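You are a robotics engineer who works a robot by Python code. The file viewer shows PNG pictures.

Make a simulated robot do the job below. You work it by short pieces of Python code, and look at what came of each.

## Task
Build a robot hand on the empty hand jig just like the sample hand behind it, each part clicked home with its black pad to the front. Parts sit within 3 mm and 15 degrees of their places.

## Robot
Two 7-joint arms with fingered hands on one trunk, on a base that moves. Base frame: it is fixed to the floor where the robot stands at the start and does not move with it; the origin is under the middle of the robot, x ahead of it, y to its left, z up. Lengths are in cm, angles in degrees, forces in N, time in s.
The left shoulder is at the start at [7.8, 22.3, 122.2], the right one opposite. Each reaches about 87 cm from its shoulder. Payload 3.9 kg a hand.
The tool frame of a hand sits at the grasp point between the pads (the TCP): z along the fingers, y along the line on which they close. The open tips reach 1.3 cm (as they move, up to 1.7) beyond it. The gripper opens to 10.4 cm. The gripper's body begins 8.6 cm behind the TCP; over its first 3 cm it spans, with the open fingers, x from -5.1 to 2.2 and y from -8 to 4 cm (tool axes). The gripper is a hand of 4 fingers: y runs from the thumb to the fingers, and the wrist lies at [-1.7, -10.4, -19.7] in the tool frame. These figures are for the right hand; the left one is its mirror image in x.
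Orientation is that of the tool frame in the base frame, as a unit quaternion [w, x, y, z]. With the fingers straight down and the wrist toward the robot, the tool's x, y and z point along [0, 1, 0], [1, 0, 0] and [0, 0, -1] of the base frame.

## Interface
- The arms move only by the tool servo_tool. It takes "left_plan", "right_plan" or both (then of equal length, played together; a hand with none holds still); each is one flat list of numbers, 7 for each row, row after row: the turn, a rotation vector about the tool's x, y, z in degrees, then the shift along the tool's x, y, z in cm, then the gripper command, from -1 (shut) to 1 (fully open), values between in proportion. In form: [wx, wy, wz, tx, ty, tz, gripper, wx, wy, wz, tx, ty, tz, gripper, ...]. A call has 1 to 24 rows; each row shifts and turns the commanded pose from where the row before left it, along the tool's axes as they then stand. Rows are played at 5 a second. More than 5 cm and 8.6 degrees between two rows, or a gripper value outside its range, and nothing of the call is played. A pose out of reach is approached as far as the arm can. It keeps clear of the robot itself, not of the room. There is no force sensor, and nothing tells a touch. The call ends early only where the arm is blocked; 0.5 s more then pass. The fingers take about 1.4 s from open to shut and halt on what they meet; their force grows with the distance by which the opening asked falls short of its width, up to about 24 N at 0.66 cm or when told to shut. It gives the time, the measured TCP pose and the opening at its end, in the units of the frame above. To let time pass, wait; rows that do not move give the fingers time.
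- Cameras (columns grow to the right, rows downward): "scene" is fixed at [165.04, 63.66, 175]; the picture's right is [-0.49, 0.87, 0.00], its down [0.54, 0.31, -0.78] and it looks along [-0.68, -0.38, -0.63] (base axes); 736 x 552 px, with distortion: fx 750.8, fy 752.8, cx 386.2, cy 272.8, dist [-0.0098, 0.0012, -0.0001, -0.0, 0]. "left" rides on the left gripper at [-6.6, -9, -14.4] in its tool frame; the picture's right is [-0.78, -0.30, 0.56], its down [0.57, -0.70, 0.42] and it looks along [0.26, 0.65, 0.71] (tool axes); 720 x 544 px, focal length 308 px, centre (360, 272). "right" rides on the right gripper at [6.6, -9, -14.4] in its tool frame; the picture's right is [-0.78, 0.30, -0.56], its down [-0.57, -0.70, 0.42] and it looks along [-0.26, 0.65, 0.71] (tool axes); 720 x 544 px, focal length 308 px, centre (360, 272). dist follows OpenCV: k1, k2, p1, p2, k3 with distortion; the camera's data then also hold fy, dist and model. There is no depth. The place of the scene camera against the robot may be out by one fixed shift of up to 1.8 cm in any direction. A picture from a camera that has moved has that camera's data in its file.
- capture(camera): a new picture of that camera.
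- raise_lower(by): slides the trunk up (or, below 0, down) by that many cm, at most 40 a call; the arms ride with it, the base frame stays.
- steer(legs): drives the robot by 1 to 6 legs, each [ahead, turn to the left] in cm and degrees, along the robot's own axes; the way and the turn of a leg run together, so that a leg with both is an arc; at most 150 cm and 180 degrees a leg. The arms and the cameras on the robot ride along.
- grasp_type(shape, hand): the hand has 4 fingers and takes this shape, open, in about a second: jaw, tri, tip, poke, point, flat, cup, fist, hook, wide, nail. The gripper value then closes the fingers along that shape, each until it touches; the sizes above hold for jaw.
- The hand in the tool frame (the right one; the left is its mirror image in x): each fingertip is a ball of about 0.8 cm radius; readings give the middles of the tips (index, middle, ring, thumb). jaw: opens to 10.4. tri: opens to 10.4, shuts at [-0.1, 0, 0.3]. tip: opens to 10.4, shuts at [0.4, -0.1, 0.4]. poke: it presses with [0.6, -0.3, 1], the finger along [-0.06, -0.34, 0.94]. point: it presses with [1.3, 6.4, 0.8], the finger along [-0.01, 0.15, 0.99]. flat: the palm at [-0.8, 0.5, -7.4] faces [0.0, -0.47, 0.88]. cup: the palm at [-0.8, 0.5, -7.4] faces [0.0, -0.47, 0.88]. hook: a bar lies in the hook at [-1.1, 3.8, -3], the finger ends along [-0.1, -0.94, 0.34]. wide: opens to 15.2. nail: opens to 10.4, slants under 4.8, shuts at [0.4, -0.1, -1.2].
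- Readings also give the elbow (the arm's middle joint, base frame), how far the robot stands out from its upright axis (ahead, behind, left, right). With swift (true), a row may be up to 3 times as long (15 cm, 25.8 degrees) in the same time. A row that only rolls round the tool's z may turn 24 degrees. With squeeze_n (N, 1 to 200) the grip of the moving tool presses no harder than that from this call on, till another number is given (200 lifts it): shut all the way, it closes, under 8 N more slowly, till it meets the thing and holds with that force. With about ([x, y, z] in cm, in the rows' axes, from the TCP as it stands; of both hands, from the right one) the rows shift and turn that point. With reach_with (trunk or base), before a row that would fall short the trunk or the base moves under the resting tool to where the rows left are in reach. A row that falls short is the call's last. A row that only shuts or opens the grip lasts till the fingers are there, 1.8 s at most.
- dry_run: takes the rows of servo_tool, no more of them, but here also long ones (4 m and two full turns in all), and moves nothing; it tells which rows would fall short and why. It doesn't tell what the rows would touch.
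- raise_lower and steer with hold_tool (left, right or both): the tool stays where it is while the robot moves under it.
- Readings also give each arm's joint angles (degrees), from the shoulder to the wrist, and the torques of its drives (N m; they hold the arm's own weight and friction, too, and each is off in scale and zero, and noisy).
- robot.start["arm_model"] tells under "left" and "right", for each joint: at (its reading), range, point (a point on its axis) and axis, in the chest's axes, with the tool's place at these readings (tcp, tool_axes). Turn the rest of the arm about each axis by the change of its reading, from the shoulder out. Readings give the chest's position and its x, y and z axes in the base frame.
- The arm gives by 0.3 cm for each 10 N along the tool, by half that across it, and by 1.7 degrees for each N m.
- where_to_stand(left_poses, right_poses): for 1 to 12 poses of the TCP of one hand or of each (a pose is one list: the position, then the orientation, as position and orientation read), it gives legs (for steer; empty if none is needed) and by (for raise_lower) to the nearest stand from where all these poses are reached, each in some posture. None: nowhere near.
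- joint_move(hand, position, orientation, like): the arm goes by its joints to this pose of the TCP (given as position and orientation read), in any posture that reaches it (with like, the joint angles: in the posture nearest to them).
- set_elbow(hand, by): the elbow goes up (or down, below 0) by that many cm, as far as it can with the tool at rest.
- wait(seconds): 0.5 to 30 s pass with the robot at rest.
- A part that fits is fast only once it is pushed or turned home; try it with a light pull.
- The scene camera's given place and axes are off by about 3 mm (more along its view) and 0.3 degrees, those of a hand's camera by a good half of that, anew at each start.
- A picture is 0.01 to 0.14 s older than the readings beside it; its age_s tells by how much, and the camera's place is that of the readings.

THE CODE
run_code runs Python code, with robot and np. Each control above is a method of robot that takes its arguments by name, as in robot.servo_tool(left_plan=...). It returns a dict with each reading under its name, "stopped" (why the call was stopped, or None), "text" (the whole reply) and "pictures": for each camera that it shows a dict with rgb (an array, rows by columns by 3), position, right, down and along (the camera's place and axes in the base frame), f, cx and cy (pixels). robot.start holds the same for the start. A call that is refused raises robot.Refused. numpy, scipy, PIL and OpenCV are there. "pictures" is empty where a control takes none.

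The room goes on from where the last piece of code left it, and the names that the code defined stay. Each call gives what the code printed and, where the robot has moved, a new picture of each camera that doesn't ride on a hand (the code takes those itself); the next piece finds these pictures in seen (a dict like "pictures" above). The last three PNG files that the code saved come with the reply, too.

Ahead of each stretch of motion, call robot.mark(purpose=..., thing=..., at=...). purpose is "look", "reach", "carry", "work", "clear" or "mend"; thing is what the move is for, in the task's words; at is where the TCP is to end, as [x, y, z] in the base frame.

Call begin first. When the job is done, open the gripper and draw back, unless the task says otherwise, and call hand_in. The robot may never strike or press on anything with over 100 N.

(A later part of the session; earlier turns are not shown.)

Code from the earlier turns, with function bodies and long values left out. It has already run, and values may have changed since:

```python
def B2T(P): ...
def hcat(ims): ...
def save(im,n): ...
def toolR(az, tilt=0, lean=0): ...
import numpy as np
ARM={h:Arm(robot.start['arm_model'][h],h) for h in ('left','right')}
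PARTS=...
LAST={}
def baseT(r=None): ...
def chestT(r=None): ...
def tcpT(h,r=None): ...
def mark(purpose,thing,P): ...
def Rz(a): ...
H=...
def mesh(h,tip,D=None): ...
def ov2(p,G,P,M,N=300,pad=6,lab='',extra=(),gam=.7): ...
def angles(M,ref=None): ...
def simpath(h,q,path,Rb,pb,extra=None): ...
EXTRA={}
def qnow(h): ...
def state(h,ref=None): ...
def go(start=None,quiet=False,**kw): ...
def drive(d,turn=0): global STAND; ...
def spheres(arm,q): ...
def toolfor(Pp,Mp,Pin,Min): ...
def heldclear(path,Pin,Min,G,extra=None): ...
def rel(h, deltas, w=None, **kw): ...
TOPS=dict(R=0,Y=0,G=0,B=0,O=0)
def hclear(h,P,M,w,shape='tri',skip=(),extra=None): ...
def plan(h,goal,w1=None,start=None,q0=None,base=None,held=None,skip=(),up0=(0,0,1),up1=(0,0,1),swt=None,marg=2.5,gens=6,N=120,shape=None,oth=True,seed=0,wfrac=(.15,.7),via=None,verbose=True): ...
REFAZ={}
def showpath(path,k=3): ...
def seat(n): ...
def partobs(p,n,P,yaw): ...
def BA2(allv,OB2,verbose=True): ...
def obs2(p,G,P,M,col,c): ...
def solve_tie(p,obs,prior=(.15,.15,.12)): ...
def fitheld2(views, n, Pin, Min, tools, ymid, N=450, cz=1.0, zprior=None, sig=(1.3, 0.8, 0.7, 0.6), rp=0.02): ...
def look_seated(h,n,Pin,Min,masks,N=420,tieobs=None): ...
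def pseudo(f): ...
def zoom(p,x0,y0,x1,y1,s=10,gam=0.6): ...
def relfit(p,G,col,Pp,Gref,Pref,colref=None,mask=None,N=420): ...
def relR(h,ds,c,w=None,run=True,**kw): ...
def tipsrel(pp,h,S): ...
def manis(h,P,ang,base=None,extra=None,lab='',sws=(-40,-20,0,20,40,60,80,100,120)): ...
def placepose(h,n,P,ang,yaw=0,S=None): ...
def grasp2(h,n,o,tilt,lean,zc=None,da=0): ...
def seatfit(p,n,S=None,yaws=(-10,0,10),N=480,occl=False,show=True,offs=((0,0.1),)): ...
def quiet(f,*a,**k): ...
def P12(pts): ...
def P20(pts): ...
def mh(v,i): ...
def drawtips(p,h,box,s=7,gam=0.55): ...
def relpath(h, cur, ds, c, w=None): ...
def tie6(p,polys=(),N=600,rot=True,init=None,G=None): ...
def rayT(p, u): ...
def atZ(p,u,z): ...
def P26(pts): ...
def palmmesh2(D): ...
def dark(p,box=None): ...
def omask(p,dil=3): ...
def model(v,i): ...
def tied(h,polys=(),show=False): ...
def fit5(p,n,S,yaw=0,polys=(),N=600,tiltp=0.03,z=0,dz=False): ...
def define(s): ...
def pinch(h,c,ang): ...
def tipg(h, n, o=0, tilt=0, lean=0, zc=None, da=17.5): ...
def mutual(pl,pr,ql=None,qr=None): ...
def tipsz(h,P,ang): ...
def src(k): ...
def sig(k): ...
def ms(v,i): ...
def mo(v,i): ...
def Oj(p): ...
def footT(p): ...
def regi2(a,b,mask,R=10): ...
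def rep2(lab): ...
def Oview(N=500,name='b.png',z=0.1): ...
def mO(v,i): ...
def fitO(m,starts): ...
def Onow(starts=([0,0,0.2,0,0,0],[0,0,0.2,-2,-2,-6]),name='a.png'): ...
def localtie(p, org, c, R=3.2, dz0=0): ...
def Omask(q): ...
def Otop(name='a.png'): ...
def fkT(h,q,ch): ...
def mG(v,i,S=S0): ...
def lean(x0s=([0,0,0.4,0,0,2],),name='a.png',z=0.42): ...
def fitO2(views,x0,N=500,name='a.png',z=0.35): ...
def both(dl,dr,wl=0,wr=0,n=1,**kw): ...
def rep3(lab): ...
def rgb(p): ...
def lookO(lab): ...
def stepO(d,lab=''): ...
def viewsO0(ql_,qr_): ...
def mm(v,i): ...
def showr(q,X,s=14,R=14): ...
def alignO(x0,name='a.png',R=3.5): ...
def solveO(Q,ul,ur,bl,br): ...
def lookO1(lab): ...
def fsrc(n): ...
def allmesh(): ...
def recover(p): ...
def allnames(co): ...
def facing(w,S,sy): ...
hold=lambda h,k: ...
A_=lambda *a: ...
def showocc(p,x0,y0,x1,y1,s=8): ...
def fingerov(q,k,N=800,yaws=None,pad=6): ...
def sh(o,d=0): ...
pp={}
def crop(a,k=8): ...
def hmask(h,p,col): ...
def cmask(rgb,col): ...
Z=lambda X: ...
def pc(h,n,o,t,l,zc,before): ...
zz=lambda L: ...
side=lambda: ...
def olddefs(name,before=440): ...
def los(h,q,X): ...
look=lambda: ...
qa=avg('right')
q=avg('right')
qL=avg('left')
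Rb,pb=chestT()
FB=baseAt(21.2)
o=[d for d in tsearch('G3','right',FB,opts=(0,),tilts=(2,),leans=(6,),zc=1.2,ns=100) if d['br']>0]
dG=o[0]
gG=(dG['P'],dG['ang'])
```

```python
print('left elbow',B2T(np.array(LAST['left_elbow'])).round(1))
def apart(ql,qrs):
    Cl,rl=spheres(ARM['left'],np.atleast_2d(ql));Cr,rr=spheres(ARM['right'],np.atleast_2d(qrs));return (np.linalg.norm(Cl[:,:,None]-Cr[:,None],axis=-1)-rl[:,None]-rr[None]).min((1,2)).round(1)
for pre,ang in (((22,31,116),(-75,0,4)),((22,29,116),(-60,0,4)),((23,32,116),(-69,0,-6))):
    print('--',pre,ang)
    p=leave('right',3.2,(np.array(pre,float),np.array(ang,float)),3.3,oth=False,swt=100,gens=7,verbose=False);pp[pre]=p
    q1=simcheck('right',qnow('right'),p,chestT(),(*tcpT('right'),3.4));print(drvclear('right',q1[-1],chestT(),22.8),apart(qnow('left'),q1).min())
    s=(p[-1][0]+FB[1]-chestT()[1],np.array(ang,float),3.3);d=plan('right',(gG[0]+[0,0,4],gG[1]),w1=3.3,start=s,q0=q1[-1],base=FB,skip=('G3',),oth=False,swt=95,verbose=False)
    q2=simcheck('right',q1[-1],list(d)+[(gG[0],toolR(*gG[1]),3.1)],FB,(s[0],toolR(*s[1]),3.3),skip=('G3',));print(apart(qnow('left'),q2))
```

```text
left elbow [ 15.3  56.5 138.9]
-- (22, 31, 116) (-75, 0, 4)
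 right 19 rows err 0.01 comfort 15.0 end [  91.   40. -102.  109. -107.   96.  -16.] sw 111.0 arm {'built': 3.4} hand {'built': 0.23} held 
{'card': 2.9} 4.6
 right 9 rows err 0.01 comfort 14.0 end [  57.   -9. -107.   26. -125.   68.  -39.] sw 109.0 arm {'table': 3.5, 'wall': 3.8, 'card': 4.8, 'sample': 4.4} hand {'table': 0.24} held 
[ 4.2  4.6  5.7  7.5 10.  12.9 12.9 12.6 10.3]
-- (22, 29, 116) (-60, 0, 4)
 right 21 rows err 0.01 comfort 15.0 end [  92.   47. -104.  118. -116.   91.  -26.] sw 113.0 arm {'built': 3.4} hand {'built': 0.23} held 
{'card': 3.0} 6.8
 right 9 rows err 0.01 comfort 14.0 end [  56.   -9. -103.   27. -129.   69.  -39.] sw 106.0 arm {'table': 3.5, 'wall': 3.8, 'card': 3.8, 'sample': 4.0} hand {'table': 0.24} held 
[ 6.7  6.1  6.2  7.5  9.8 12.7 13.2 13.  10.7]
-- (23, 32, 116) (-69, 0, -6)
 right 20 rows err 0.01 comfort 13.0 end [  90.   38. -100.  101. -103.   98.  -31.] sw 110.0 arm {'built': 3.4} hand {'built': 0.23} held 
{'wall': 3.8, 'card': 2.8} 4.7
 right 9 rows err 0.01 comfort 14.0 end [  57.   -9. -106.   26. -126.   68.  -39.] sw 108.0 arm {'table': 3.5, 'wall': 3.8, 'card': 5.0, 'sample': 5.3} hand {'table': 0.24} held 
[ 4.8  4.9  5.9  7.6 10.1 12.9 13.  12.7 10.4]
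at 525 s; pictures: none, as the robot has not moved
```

```python
pR=leave('right',3.4,(np.array([22,28,116.2]),np.array([-69,1.,3])),3.3,oth=False,swt=100,gens=8)
q1=simcheck('right',qnow('right'),pR,chestT(),(*tcpT('right'),3.4));dc=drvclear('right',q1[-1],chestT(),22.8);ap=apart(qnow('left'),q1);rc=rowclr('right',pR);print(dc,ap.min(),rc[:8]);showpath(pR,2)
if ap.min()>5 and min(dc.values())>2.5 and min(rc[2:])>1.3 and dry2(right=pR):
    mark('reach',label('G3'),pR[-1][0]);go(right=pR);REFAZ['right']=-69
    for h in ('left','right'): print(h,drvclear(h,qnow(h),chestT(),22.8))
    print(apart(qnow('left'),qnow('right')))
    qL=avg('left');save(upright(qL,np.r_[8.33,32,101.0],half=(8,7.5),k=62),'b.png')
```

```text
plan right 18 rows cost 24.5 {'err': 0.01, 'arm': 5.5, 'hand': 1.32, 'handmin': 1.66, 'comfort': 16.0, 'sw': 110.0, 'len': 18.0} [  90.   48. -101.  115. -112.   94.  -23.]
 right 20 rows err 0.01 comfort 16.0 end [  90.   48. -102.  115. -112.   94.  -23.] sw 111.0 arm {'built': 3.5} hand {'built': 0.23} held 
{'card': 3.1} 7.9 [0.2, 0.9, 1.9, 2.8, 3.9, 5.1, 6.2, 7.3]
(8,32,110|159,1,2) > (10,31,112|169,2,-0) > (12,30,114|-175,3,-2) > (13,29,115|-158,4,-3) > (15,28,116|-142,4,-3) > (16,28,116|-126,4,-3) > (18,28,117|-110,4,-2) > (20,28,117|-94,3,-0) > (21,28,117|-78,2,2) > (22,28,116|-69,1,3)
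dry: every row is in reach | 
right P[ 22.02  28.18 116.35] ang[-69.    1.1   2.8] w3.47 sw110 q[  89.   48. -101.  115. -112.   95.  -24.] zc148.7 {} err[0.02 0.18 0.15] [ 0.   0.2 -0. ]
left {'self': 2.2, 'card': 5.2}
right {'card': 3.3}
[7.8]
at 529 s; pictures: scene, b.png
```

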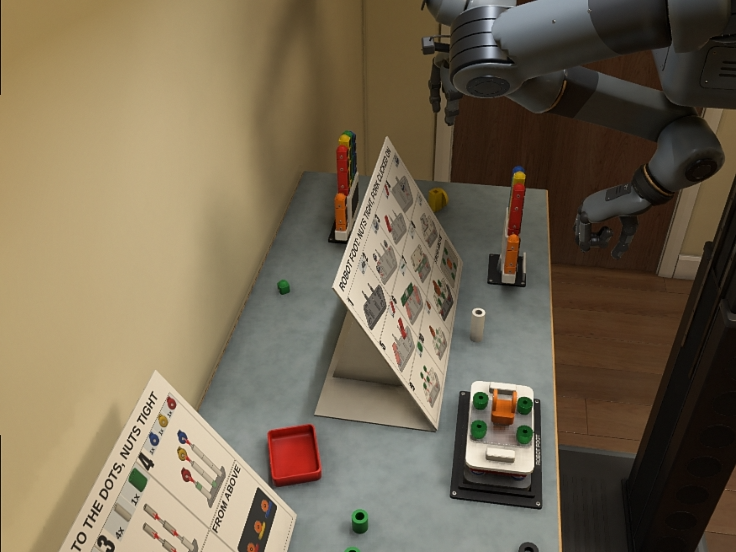

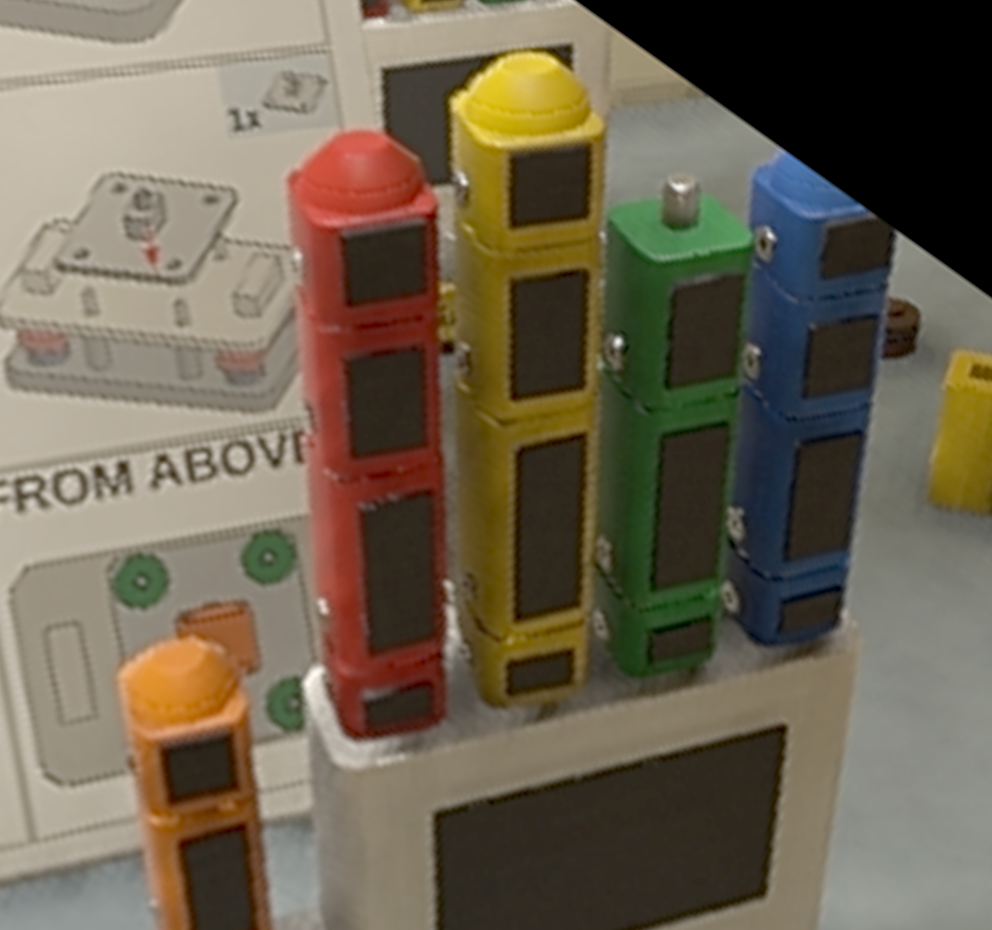

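```python
print(chestT()[1].round(2),baseT().round(1))
mark('reach',label('G3'),tcpT('right')[0]+[21.2,0,0]);drive(21.2)
```

```text
[-19.69  41.17 148.73] [-19.6  41.5  -0.3]
drive None [ 1.3 41.3 -0.2] [  1.69  41.06 148.75] -0.27
left P[ 16.3   44.99 102.44] ang[-8.5  4.  -0. ] w3.44 sw79 q[  75.    4. -125.  129. -155.   97.  -30.] zc148.8 {'self': 2.2}
right P[ 43.64  28.19 116.29] ang[-68.9   1.    2.9] w3.47 sw110 q[  89.   48. -101.  115. -112.   95.  -23.] zc148.8 {}
at 532 s; pictures: scene
```

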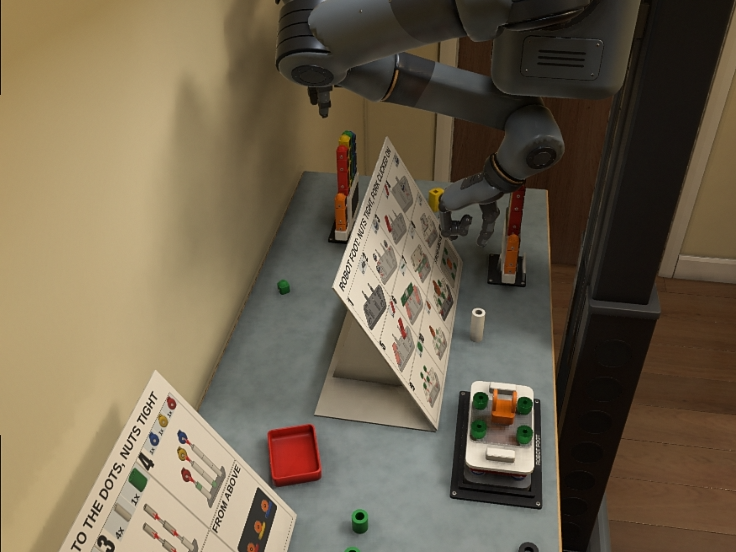

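```python
jobs={'right':('G3',0,2,6,1.2)};gG=tipg('right',*jobs['right'])
pR=plan('right',(gG[0]+[0,0,4],gG[1]),w1=3.3,start=state('right',-69),skip=('G3',),oth=False,swt=95,gens=8,marg=3.2);showpath(pR,2)
q2=simcheck('right',qnow('right'),list(pR)+[(gG[0]+[0,0,2],toolR(*gG[1]),3.1),(gG[0],toolR(*gG[1]),3.1)],chestT(),(*tcpT('right'),3.4),skip=('G3',));ap=apart(qnow('left'),q2);print(ap)
D=simpath('right',qnow('right'),pR,*chestT(),EXTRA)[2];m=min(np.min(D[k]) for k in ('card','wall','sample','strut','built'))
if ap.min()>4.5 and m>2.8 and dry2(right=list(pR)+[(gG[0],toolR(*gG[1]),3.1)]):
    mark('reach',label('G3'),gG[0]);go(right=pR)
    p,v,t=see('right','G3');print(v.round(2),PARTS['G3']);save(hcat(list(t)),'b.png');paths,start,gs=down2(jobs)
```

```text
plan right 9 rows cost 11.3 {'err': 0.01, 'arm': 3.8, 'hand': 0.12, 'handmin': 3.08, 'comfort': 20.0, 'sw': 102.0, 'len': 30.0} [  62.    0. -103.   45. -127.   75.  -33.]
(44,29,114|-68,1,4) > (46,32,108|-66,1,7) > (47,36,101|-67,2,7) > (48,40,94|-68,3,6) > (49,42,90|-69,4,5)
 right 11 rows err 0.01 comfort 15.0 end [  56.   -8. -103.   28. -129.   69.  -39.] sw 105.0 arm {'table': 3.5, 'wall': 3.8, 'card': 4.4, 'sample': 3.9} hand {'table': 0.24} held 
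[ 7.4  6.8  6.6  7.2  8.7 10.8 13.1 13.2 13.2 12.8 11. ]
dry: every row is in reach | 
right P[48.88 42.23 90.79] ang[-68.9   3.7   5.2] w3.45 sw102 q[  62.    1. -104.   46. -126.   76.  -32.] zc148.8 {'wall': 4.3, 'card': 4.7} err[-0.28  0.1   0.3 ] [-0.1 -0.2  0.1]
G3 [ 49.44  42.46 -50.54   1.7 ] dev 0.0 12.0
[ 49.44  42.46 -50.54   1.7    0.    -0.  ] (49.41, 42.47, -50, 86.2)
G3 [ 49.44  42.46 -50.31   1.7 ] dev 0.0 12.1
 right 4 rows err 0.02 comfort 15.0 end [  56.   -8. -103.   27. -129.   69.  -39.] sw 106.0 arm {'table': 3.5, 'wall': 3.7, 'card': 5.3} hand {'table': 0.24} held
at 534 s; pictures: scene, b.png
```

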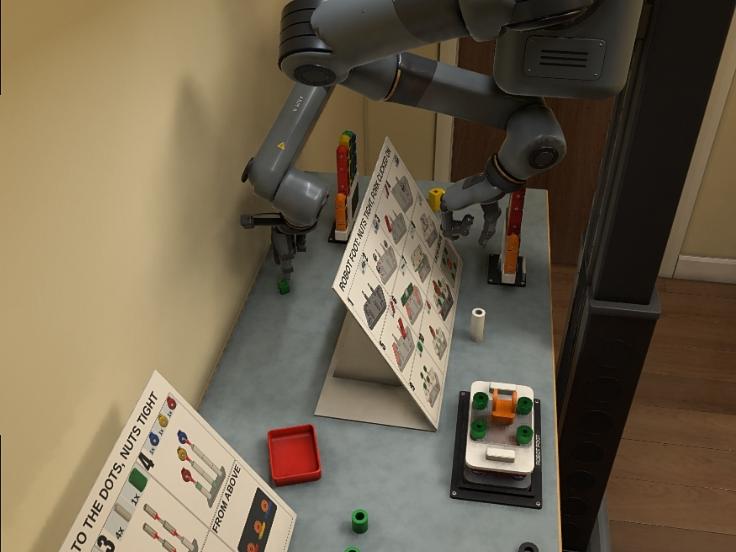

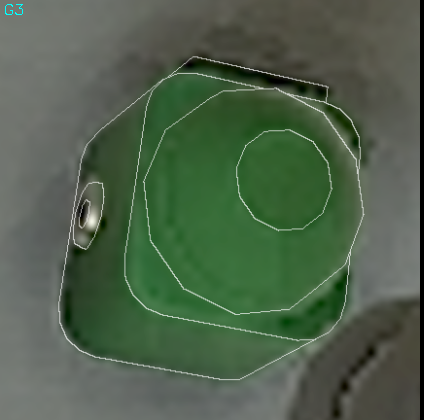

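```python
mark('reach',label('G3'),gs['right'][0]);go(start=start,**paths);out=check2(jobs)
```

```text
right P[49.46 41.94 86.38] ang[-69.4   4.4   4.7] w3.12 sw99 q[  54.   -7.  -95.   28. -136.   70.  -40.] zc148.8 {'table': 3.6, 'wall': 3.4} err[ 0.27 -0.19 -0.11] [0.4 0.5 0.1]
G3 [ 49.51  42.2  -31.34   1.7 ] dev 0.0 26.1
right grip error in tool [-0.    0.19 -0.08] T [ 0.06 -0.18  0.07] yaw 19.0
at 535 s; pictures: scene, a.png
```

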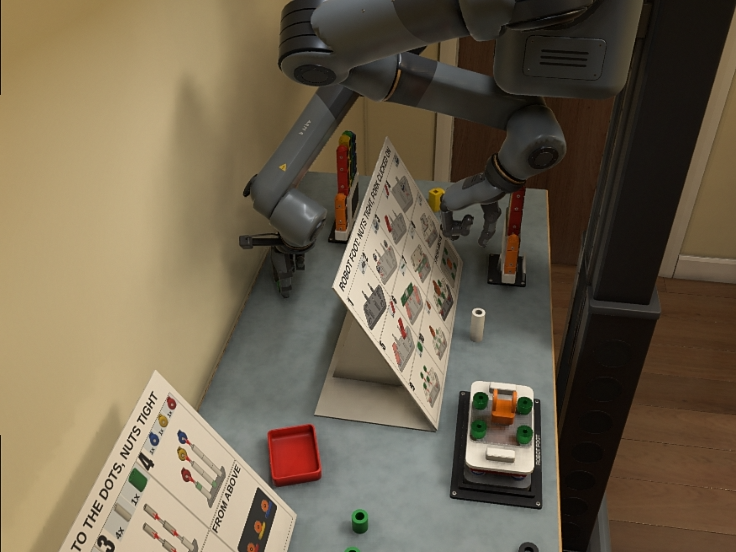

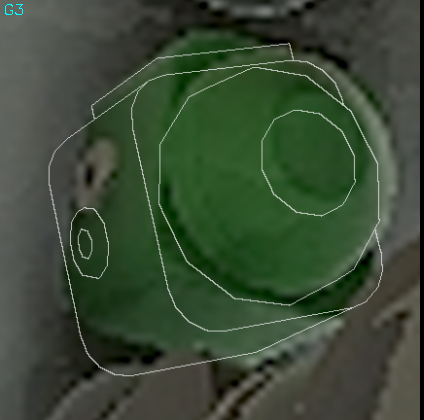

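```python
q=avg('right');save(zoom(q,322,296,392,366,s=14,gam=0.5),'a.png')
```

```text
at 535 s; pictures: a.png
```

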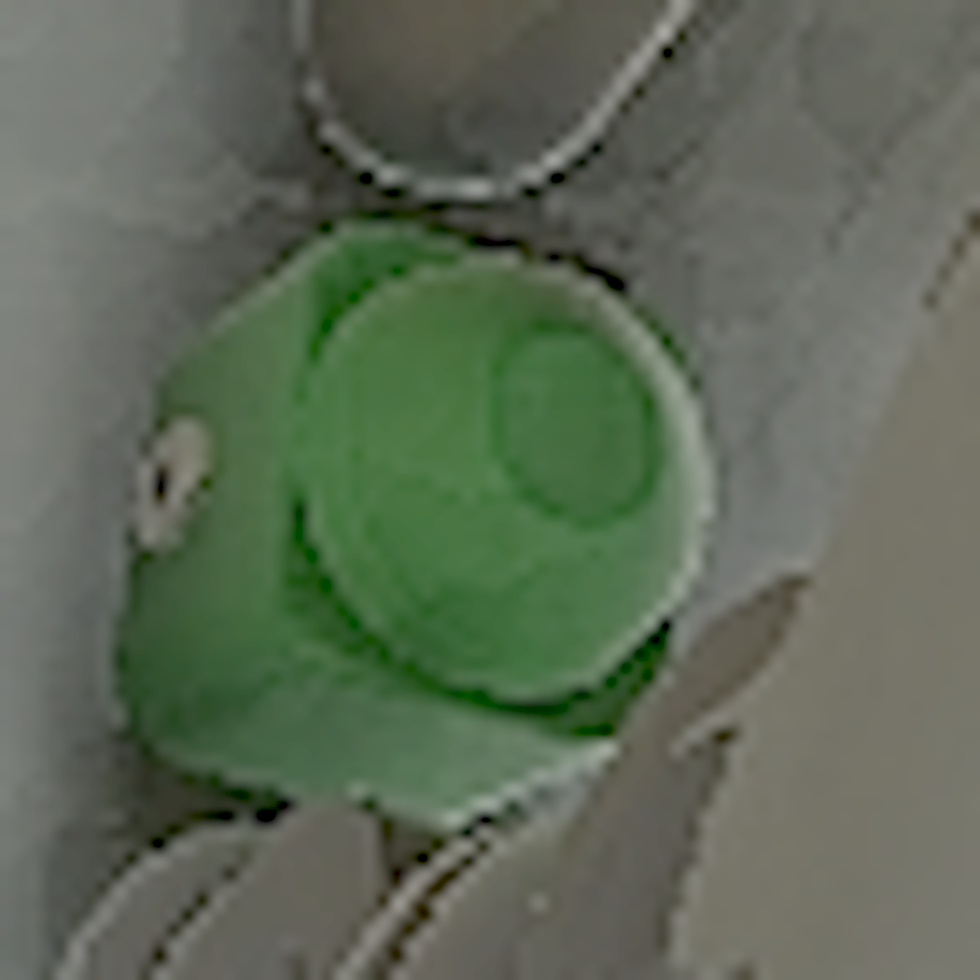

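```python
n='G3';zp=zpts(322,296,14);P,M=q['tool'];Pin=M.T@(np.r_[49.44,42.46,85.]-P);Min=M.T@Rz(-50.4)
eR=dict(dome=[(495,400),(520,490),(590,523),(650,480),(650,390),(560,325),(515,345)],base=[(315,340),(300,510),(345,610),(450,695),(540,708),(390,275)],bright=[(310,300),(283,560),(300,635),(400,680),(560,735)],topsil=[(380,222),(450,235),(690,370)],vert=[(200,340),(260,290),(310,248)],bottom=[(150,420),(128,580),(118,680),(150,752),(250,793),(440,825)],rivet=(166,483))
a,b=curvefit('right',q,edgeitems(q,Pin,Min,H[n],zp,**eR),Pin,Min,zc=0.0,pri=(0.4,0.4,0.05,0.7,0.7,15));c=P+M@a;Rw=M@b;yw=np.degrees(np.arctan2(Rw[1,0],Rw[0,0]));print(c.round(2),yw.round(1))
save(ov2(bare(q),mesh(H[n],True),c,Rw,N=600,pad=10,gam=0.5),'b.png')
PARTS[n]=(c[0],c[1],yw,0);g=tipg('right',*jobs['right']);e=g[0]-P;print('grip error',(M.T@e).round(2),e.round(2))
if np.linalg.norm(e)<0.55 and abs(yw+50.4)<8:
    out={'right':(q,np.array([c[0],c[1],yw]),e)};shut3(jobs,out);q=avg('right');save(zoom(q,322,296,392,366,s=14,gam=0.5),'c.png')
```

```text
curvefit d [ 0.36 -0.17  0.07] [-0.4  0.  -3.7] sd [0.02 0.02 0.05 0.45 0.44 1.05] rms px 0.63
[49.54 42.07 85.07] -54.1
grip error [-0.12  0.19 -0.09] [-0.05 -0.23  0.07]
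tips [0.8  1.57 0.32] [-0.16 -1.5   0.2 ] w 2.09
held G3 d [-0.28  0.31  0.  ] [ -4.2  -3.6 -21.1] costs [(11, -21), (11, 5), (11, -5)] | bottom rel seat [ 41.05  12.36 -19.94] rot [ -4.1   7.4 146.7]
 in hand: shift [-0.3   0.43 -0.02] turn [-3.5 -5.2 20.9] tips in part [[1.58, -0.21, 1.01], [-1.43, 0.76, 1.6]]
at 536 s; pictures: scene, b.png, a.png, c.png
```

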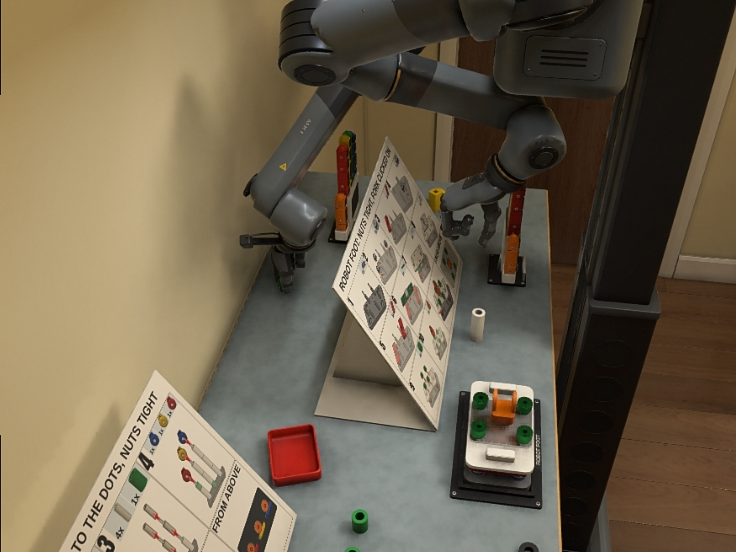

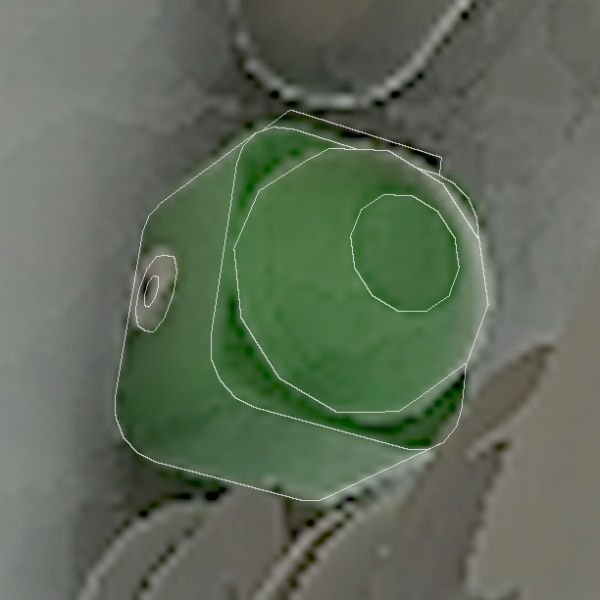

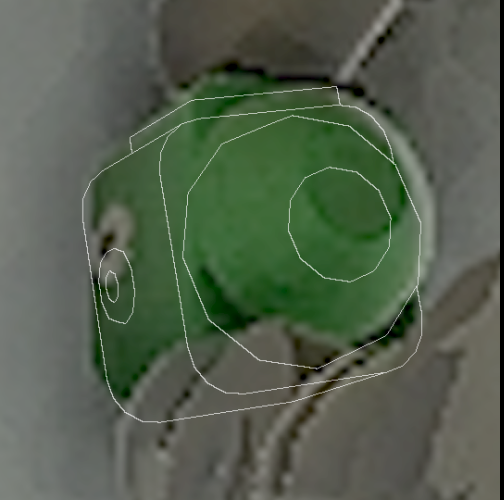

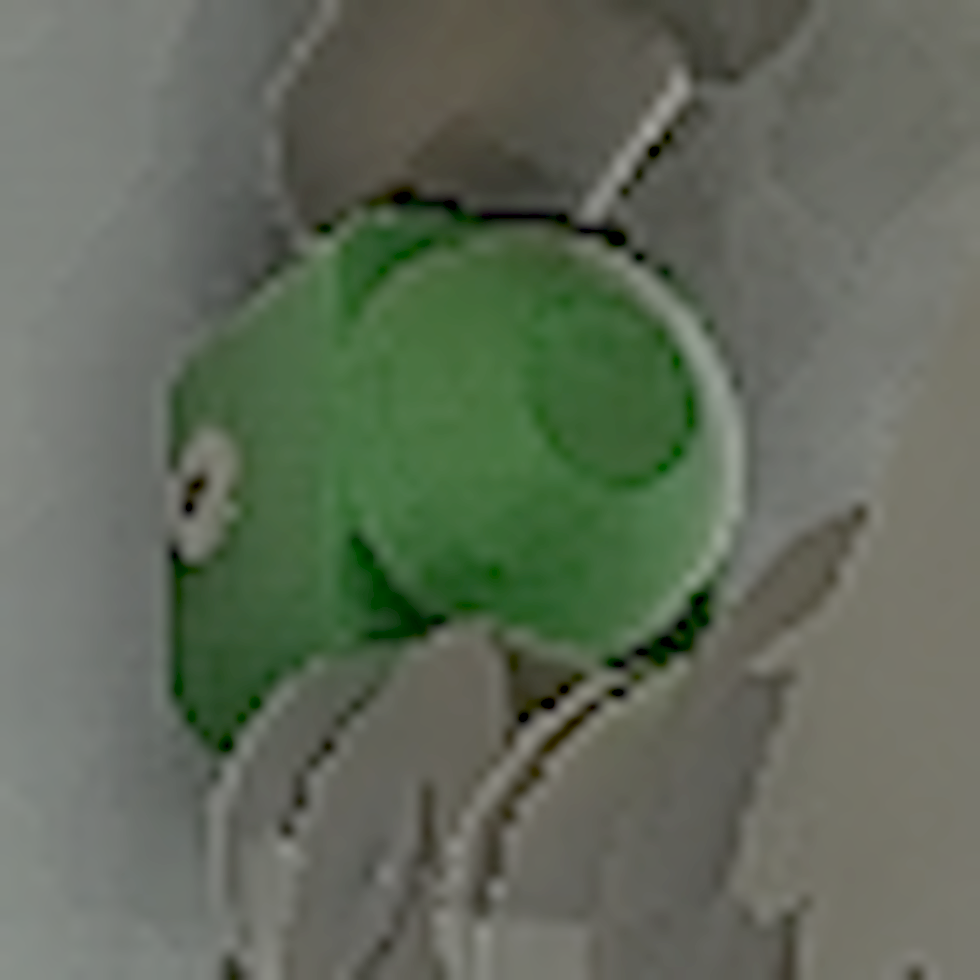

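```python
P,M=q['tool'];P0,M0=out['right'][0]['tool'];v=out['right'][1];Pin=M0.T@(np.r_[v[:2],85.]-P0);Min=M0.T@Rz(v[2])
eR=dict(dome=[(533,360),(555,450),(625,487),(690,440),(680,350),(600,292),(550,305)],base=[(355,300),(358,530),(410,605),(430,245)],bright=[(333,280),(333,440),(338,580),(365,635)],topsil=[(400,203),(450,212),(712,600),(690,280)],vert=[(230,315),(285,270),(335,228)],bottom=[(168,410),(168,580),(172,690),(205,745)],rivet=(194,495))
a,b=curvefit('right',q,edgeitems(q,Pin,Min,H[n],zp,**eR),Pin,Min,pri=(0.3,0.3,0.06,4,4,10));inhand('right','G3',a,b,Pin,Min);HELD['right']=('G3',a,b);REFPIC['right']=(q,a,b)
save(ov2(bare(q),mesh(H[n],True),P+M@a,M@b,N=600,pad=10,gam=0.5),'a.png');print(angles(Rz(180)@b.T,-199).round(1))
LR={}
for up,ang in (((43.5,28,117.8),(-69,2,4)),((43,28,117.8),(-90,2,4))):
    p,qe=lift('right',up,ang,swt=105,marg=3.2,gens=8,verbose=False);LR[ang[0]]=p;showpath(p,2);print(apart(qnow('left'),simpath('right',qnow('right'),p,*chestT())[0]))
```

```text
curvefit d [ 0.36 -0.31  0.06] [-0.5  0.6  9. ] sd [0.03 0.02 0.05 0.63 0.8  1.42] rms px 0.49
 in hand: shift [-0.21  0.41 -0.11] turn [-0.5  0.6  9. ] tips in part [[1.46, 0.1, 1.07], [-1.73, 0.46, 1.3]]
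[-204.3    3.9    5.4]
 right 11 rows err 0.01 comfort 15.0 end [  81.   52.  -91.  118. -116.  100.  -26.] sw 102.0 arm {'table': 4.6, 'wall': 3.5, 'card': 5.1, 'sample': 4.2} hand {'table': 0.51} held {'table': 1.1, 'sample': 5.7}
  drive {'card': 4.5}
(49,42,88|-69,4,5) > (49,41,91|-69,4,5) > (48,38,98|-68,4,5) > (47,34,106|-68,4,5) > (45,30,113|-68,3,5) > (44,28,118|-69,2,4)
[12.9 13.8 14.4 14.  11.   8.8  7.4  7.1  7.7  8.3  8.5]
 right 12 rows err 0.01 comfort 9.0 end [  79.   48.  -89.  110. -107.  106.  -11.] sw 99.0 arm {'table': 4.6, 'wall': 3.5, 'card': 3.9, 'sample': 3.2} hand {'table': 0.51} held {'table': 1.1, 'sample': 5.7}
  drive {'card': 4.5}
(49,42,89|-69,4,5) > (49,40,94|-67,3,8) > (48,35,101|-64,3,10) > (47,31,108|-69,3,8) > (45,29,115|-82,3,5) > (43,28,118|-90,2,4)
[12.9 13.8 14.4 14.1 11.9 10.4  9.4  8.7  8.2  8.1  8.2  8.1]
at 536 s; pictures: a.png
```

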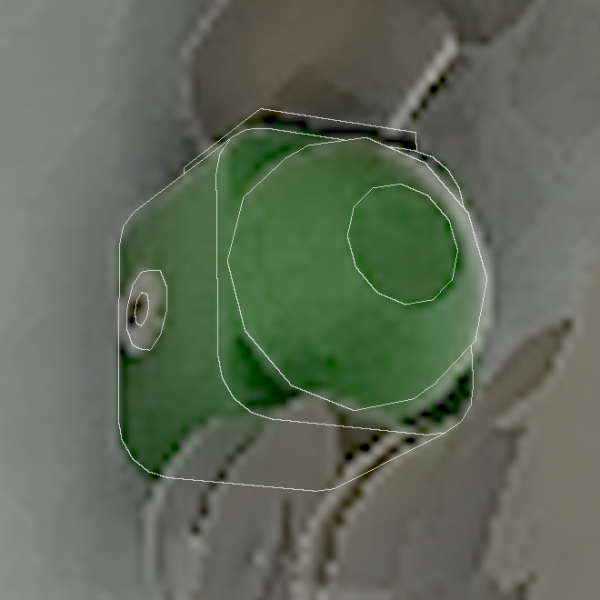

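```python
pR=LR[-69]
if dry2(right=pR):
    mark('carry',label('G3'),pR[-1][0]);go(right=pR)
    for h in ('left','right'): print(h,drvclear(h,qnow(h),chestT(),-23,held=HELD.get(h),w=2.0 if h in HELD else 3.4))
    q=avg('right');n,Pin,Min=HELD['right'];P,M=q['tool'];save(ov2(bare(q),mesh(H[n],True),P+M@Pin,M@Min,N=600,pad=15,gam=0.6),'a.png')
```

```text
dry: every row is in reach | 
right P[ 43.46  27.86 117.74] ang[-69.    2.    4.3] w1.97 sw99 q[  78.   53.  -87.  118. -119.  103.  -27.] zc148.8 {} err[-0.04 -0.14 -0.06] [ 0.1 -0.2  0. ]
left {'self': 2.3}
right {'card': 4.4}
at 539 s; pictures: scene, a.png
```

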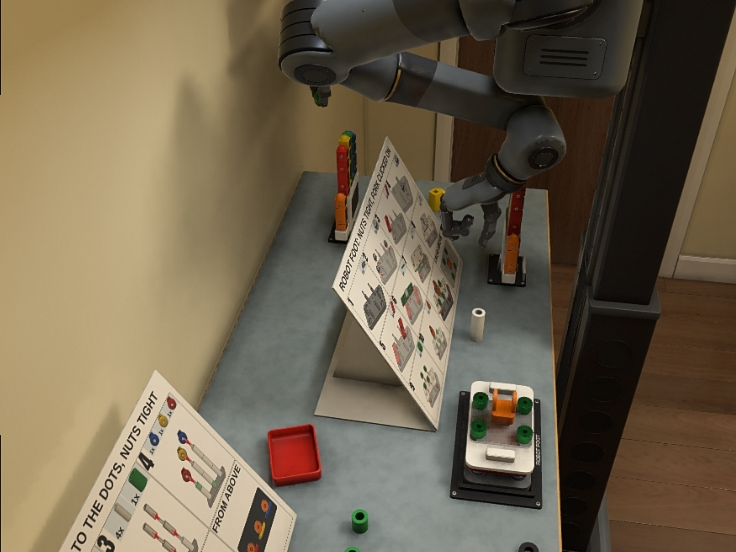

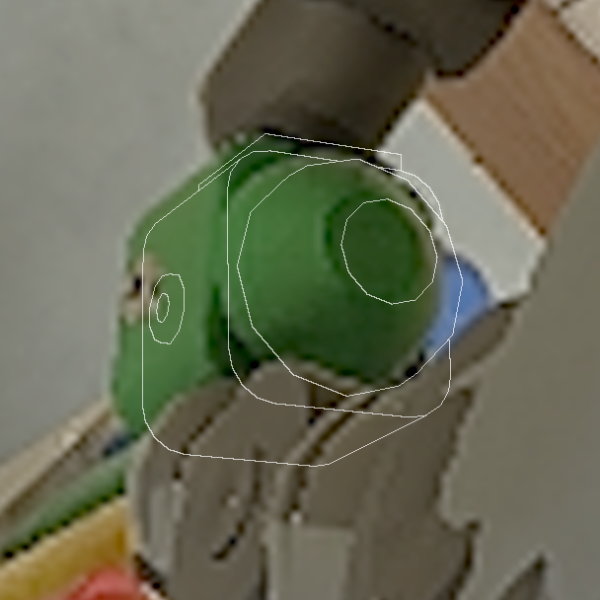

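```python
print(LAST['right_fingertips'],LAST['right_gripper_width']);save(zoom(q,322,296,392,366,s=14,gam=0.6),'c.png')
```

```text
[[0.8, 1.57, 0.32], [-1.08, -0.27, -5.69], [-3.0, -0.37, -6.45], [0.01, -1.52, 0.2]] 1.97
at 539 s; pictures: c.png
```

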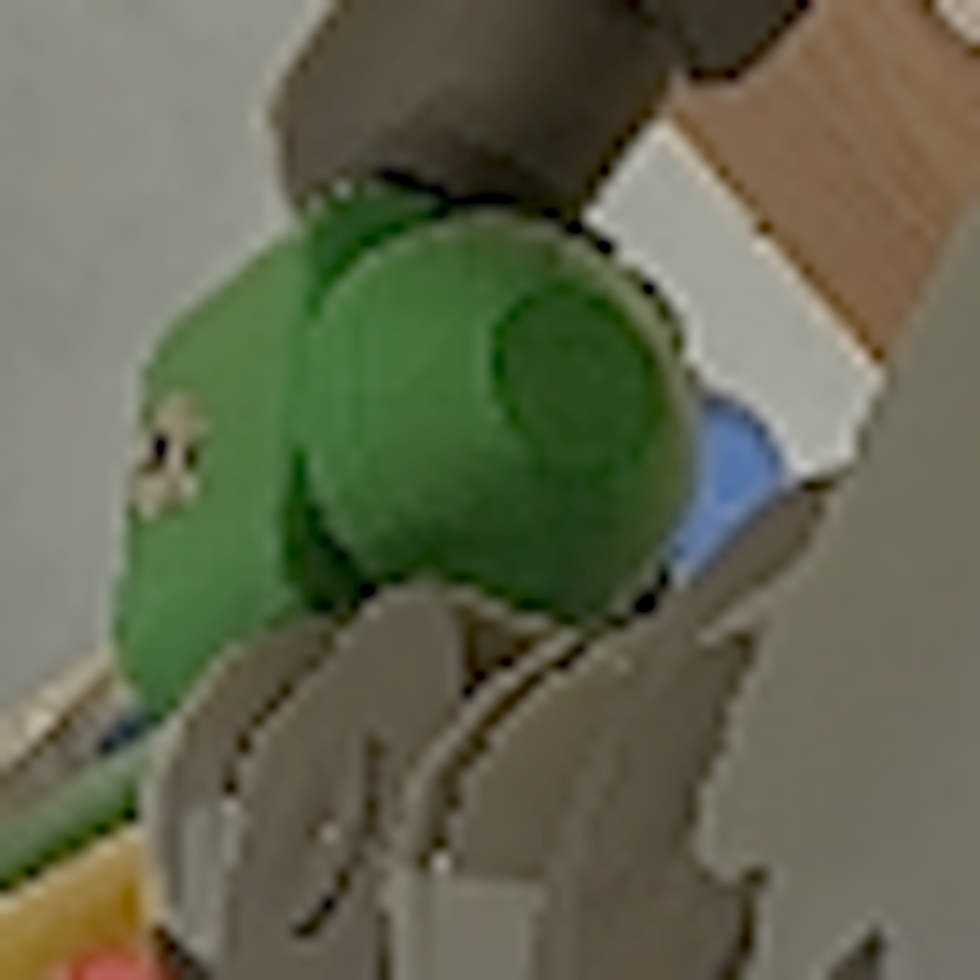

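```python
eR=dict(dome=[(492,370),(520,445),(600,470),(662,410),(645,330),(570,285),(515,310)],base=[(322,300),(305,480),(360,575),(400,228)],bright=[(305,270),(292,420),(282,550),(310,610)],topsil=[(385,183),(440,200),(668,585),(675,320)],vert=[(195,305),(250,262),(295,225)],bottom=[(143,390),(125,550),(112,660),(140,708)],rivet=(162,455))
a,b=curvefit('right',q,edgeitems(q,Pin,Min,H[n],zp,**eR),Pin,Min,pri=(0.3,0.3,0.06,4,4,10));inhand('right','G3',a,b,Pin,Min);HELD['right']=('G3',a,b);REFPIC['right']=(q,a,b)
mark('carry',label('G3'),tcpT('right')[0]-[21.2,0,0]);drive(-21.2)
placeclr('right',-199);REFAZ['right']=-69
pR=carryplan('right',hover=4.2,azref=-199,oth=False,swt=98,gens=8)
Pt,Mt=toolfor(seat(n),Rz(180),a,b);q2=simcheck('right',qnow('right'),pR+[(Pt+[0,0,2],Mt,0),(Pt,Mt,0)],chestT(),(*tcpT('right'),2.),skip=('G3',),held=HELD['right']);print(heldclear(pR,a,b,mesh(H[n],True)),apart(qnow('left'),q2).min(),rowclr('right',pR,skip=('G3',)))
q=avg('right');P,M=q['tool'];save(ov2(bare(q),mesh(H[n],True),P+M@a,M@b,N=600,pad=15,gam=0.6),'a.png')
```

```text
curvefit d [0.01 0.19 0.03] [ 0.5  0.1 -6.6] sd [0.02 0.03 0.05 0.59 0.76 1.27] rms px 0.41
 in hand: shift [ 0.18 -0.08 -0.01] turn [ 0.5  0.1 -6.6] tips in part [[1.45, 0.08, 1.04], [-1.73, 0.24, 1.28]]
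drive None [-20.7  41.3   0. ] [-20.72  41.05 148.92] 0.09
left P[ -6.17  45.19 102.52] ang[-8.   3.9 -0.1] w3.44 sw79 q[  75.    4. -126.  129. -156.   97.  -30.] zc148.9 {'self': 2.3}
right P[ 21.26  28.28 117.66] ang[-68.6   1.9   4.4] w1.97 sw99 q[  78.   53.  -87.  118. -119.  103.  -27.] zc148.9 {}
right G3 [  8.6  29.5 106.2] [-197.7    3.6    5. ] [0.19, 0.48]
plan right 18 rows cost 25.3 {'err': 0.01, 'arm': 6.5, 'hand': 1.2, 'handmin': 2.2, 'comfort': 10.0, 'sw': 83.0, 'len': 18.0} [ 48.  56. -76. 108. -84.  83.  76.]
   from [-69.   2.   4.] to [-198.    4.    5.]
(20,26,117|-79,4,1) > (18,25,117|-94,6,-1) > (17,24,116|-110,7,-2) > (16,24,115|-126,7,-2) > (15,25,115|-142,7,-1) > (13,26,114|-158,7,-0) > (12,27,113|-173,6,2) > (10,29,112|171,4,4) > (9,29,110|162,4,5)
 right 20 rows err 0.01 comfort 10.0 end [ 46.  53. -78. 103. -87.  80.  73.] sw 82.0 arm {'built': 3.4} hand {'built': 0.19} held {'built': 0.0}
{'built': 2.0} 9.1 [14.3, 13.8, 13.4, 13.0, 12.7, 12.4, 12.0, 11.4, 10.7, 9.9, 9.1, 8.2, 7.4, 6.5, 5.7, 4.4, 3.3, 2.7]
at 541 s; pictures: scene, a.png
```

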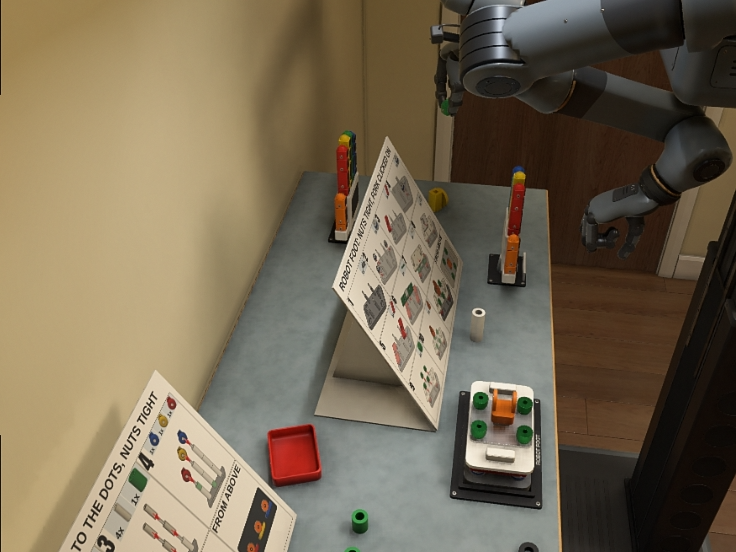

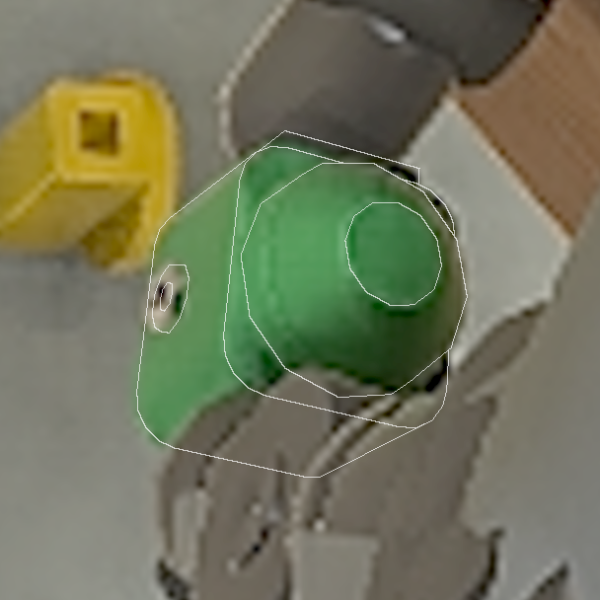

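```python
b_=BUILT.pop('G2');TOPS['G']-=H['G2'];print('without parent',[round(float(hclear('right',Pt+[0,0,dz],Mt,w,'tip',skip=('G3',))['built']),2) for w,dz in ((2.0,0),(2.0,-0.3),(3.3,0),(3.3,-0.4))]);BUILT['G2']=b_;TOPS['G']+=H['G2']
if dry2(right=pR):
    mark('carry',label('G3'),pR[-1][0]);go(right=pR);REFAZ['right']=-198
    cur=locate('right',use=());q=avg('right');save(zoom(q,292,298,390,378,s=11,gam=0.6),'c.png')
```

```text
without parent [0.58, 0.35, 0.48, 0.14]
dry: every row is in reach | 
right P[  8.66  29.51 110.44] ang[162.3   3.3   4.9] w1.97 sw87 q[ 53.  57. -81. 108. -81.  79.  76.] zc148.8 {} err[0.06 0.03 0.04] [ 0.2  0.3 -0. ]
tie [ 0.17 -0.04 -0.  ] [ 0.  -0.1  0. ] sd [0.08 0.06 0.19] {'jbl': [0.1, -0.0], 'jbr': [-0.0, 0.0], 'B3': [-0.0, 0.0]} tool [  8.75  29.55 110.39]
 foot [0.14 0.07 4.19] rot [0.2 0.2 0.1]
at 546 s; pictures: scene, a.png, c.png
```

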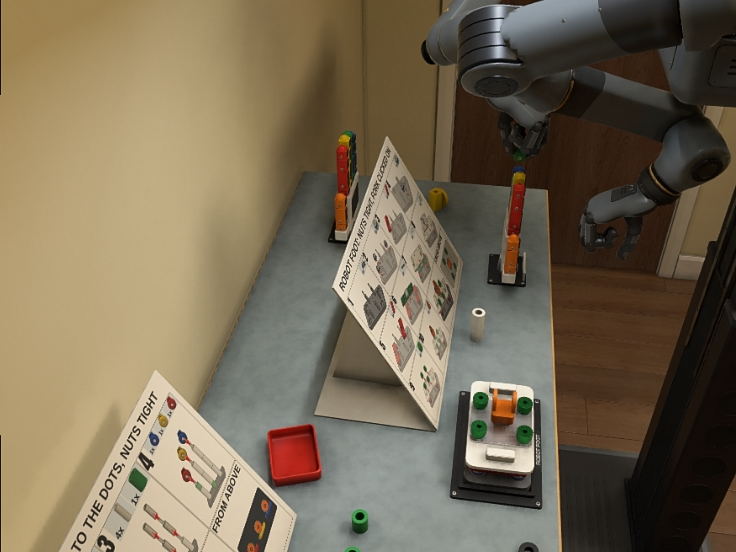

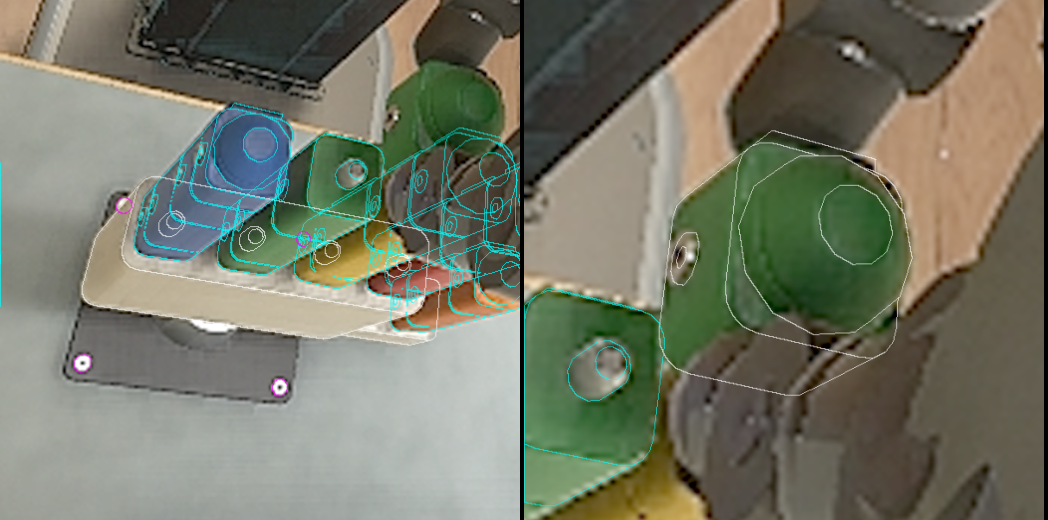

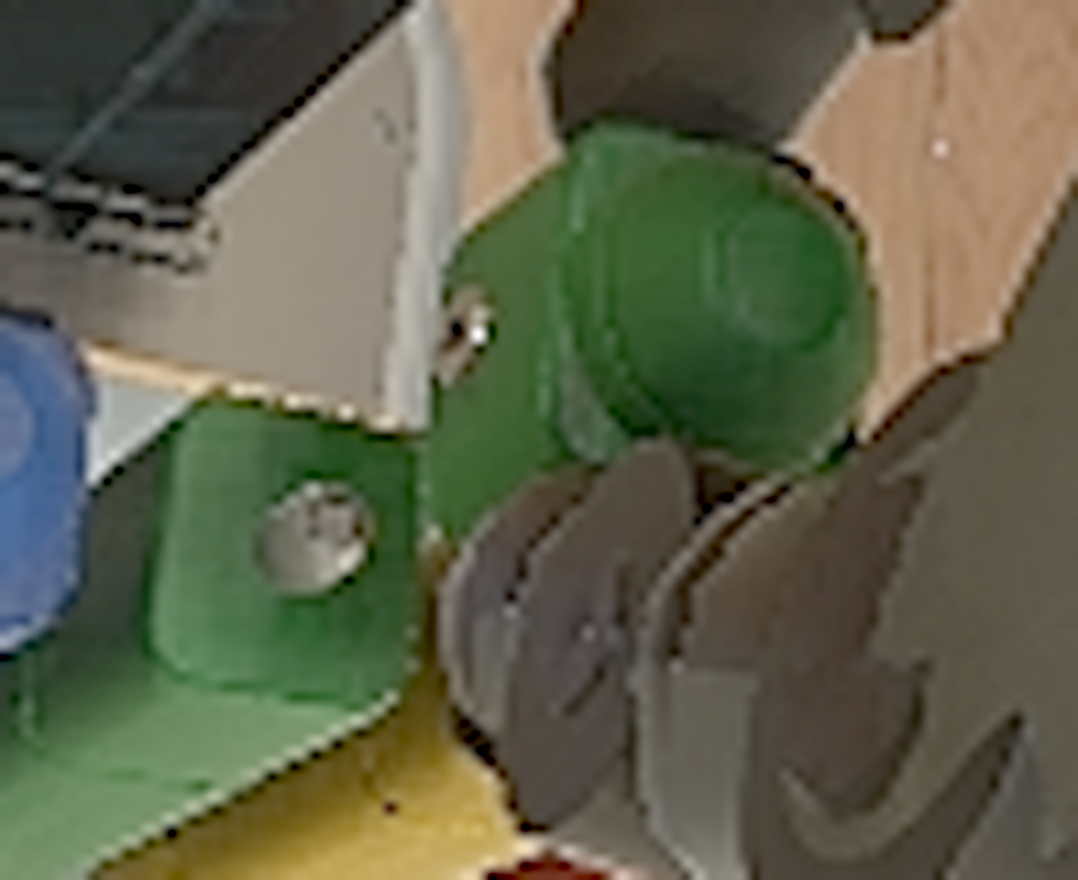

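```python
n,Pin,Min=HELD['right'];REFPIC['right']=(q,Pin,Min)
pR=overpath('right',cur,z=0.97,dxy=(0,-0.03));simcheck('right',qnow('right'),pR,chestT(),(*cur,2.),skip=('G3',),held=HELD['right'])
go(start={'right':cur},right=pR,quiet=True)
cur=locate('right',use=(0,));q=avg('right');qL=avg('left')
save(upright(qL,seat('G3')+[0,0,0.3],half=(3.4,3.0),k=120),'b.png');save(zoom(q,302,294,390,374,s=12,gam=0.6),'c.png')
```

```text
right 5 rows err 0.0 comfort 36.0 end [ 51.  55. -83. 105. -84.  77.  74.] sw 86.0 arm {'built': 4.0} hand {'built': 0.79} held {'built': 0.6}
track G3 [[4.7, 0.4]] -> [ 0.03 -0.3   0.01] [ 0.2 -0.1 -0.8] foot moved [ 0.03 -0.29  0.01]
tie [ 0.16  0.05 -0.02] [-0.  -0.   0.1] sd [0.08 0.06 0.18] {'jbl': [0.0, -0.1], 'jbr': [-0.0, 0.1], 'B3': [0.0, 0.0]} tool [  8.85  29.43 107.15]
 foot [0.22 0.24 0.96] rot [-0.4 -0.2 -0.7]
at 547 s; pictures: scene, a.png, b.png, c.png
```

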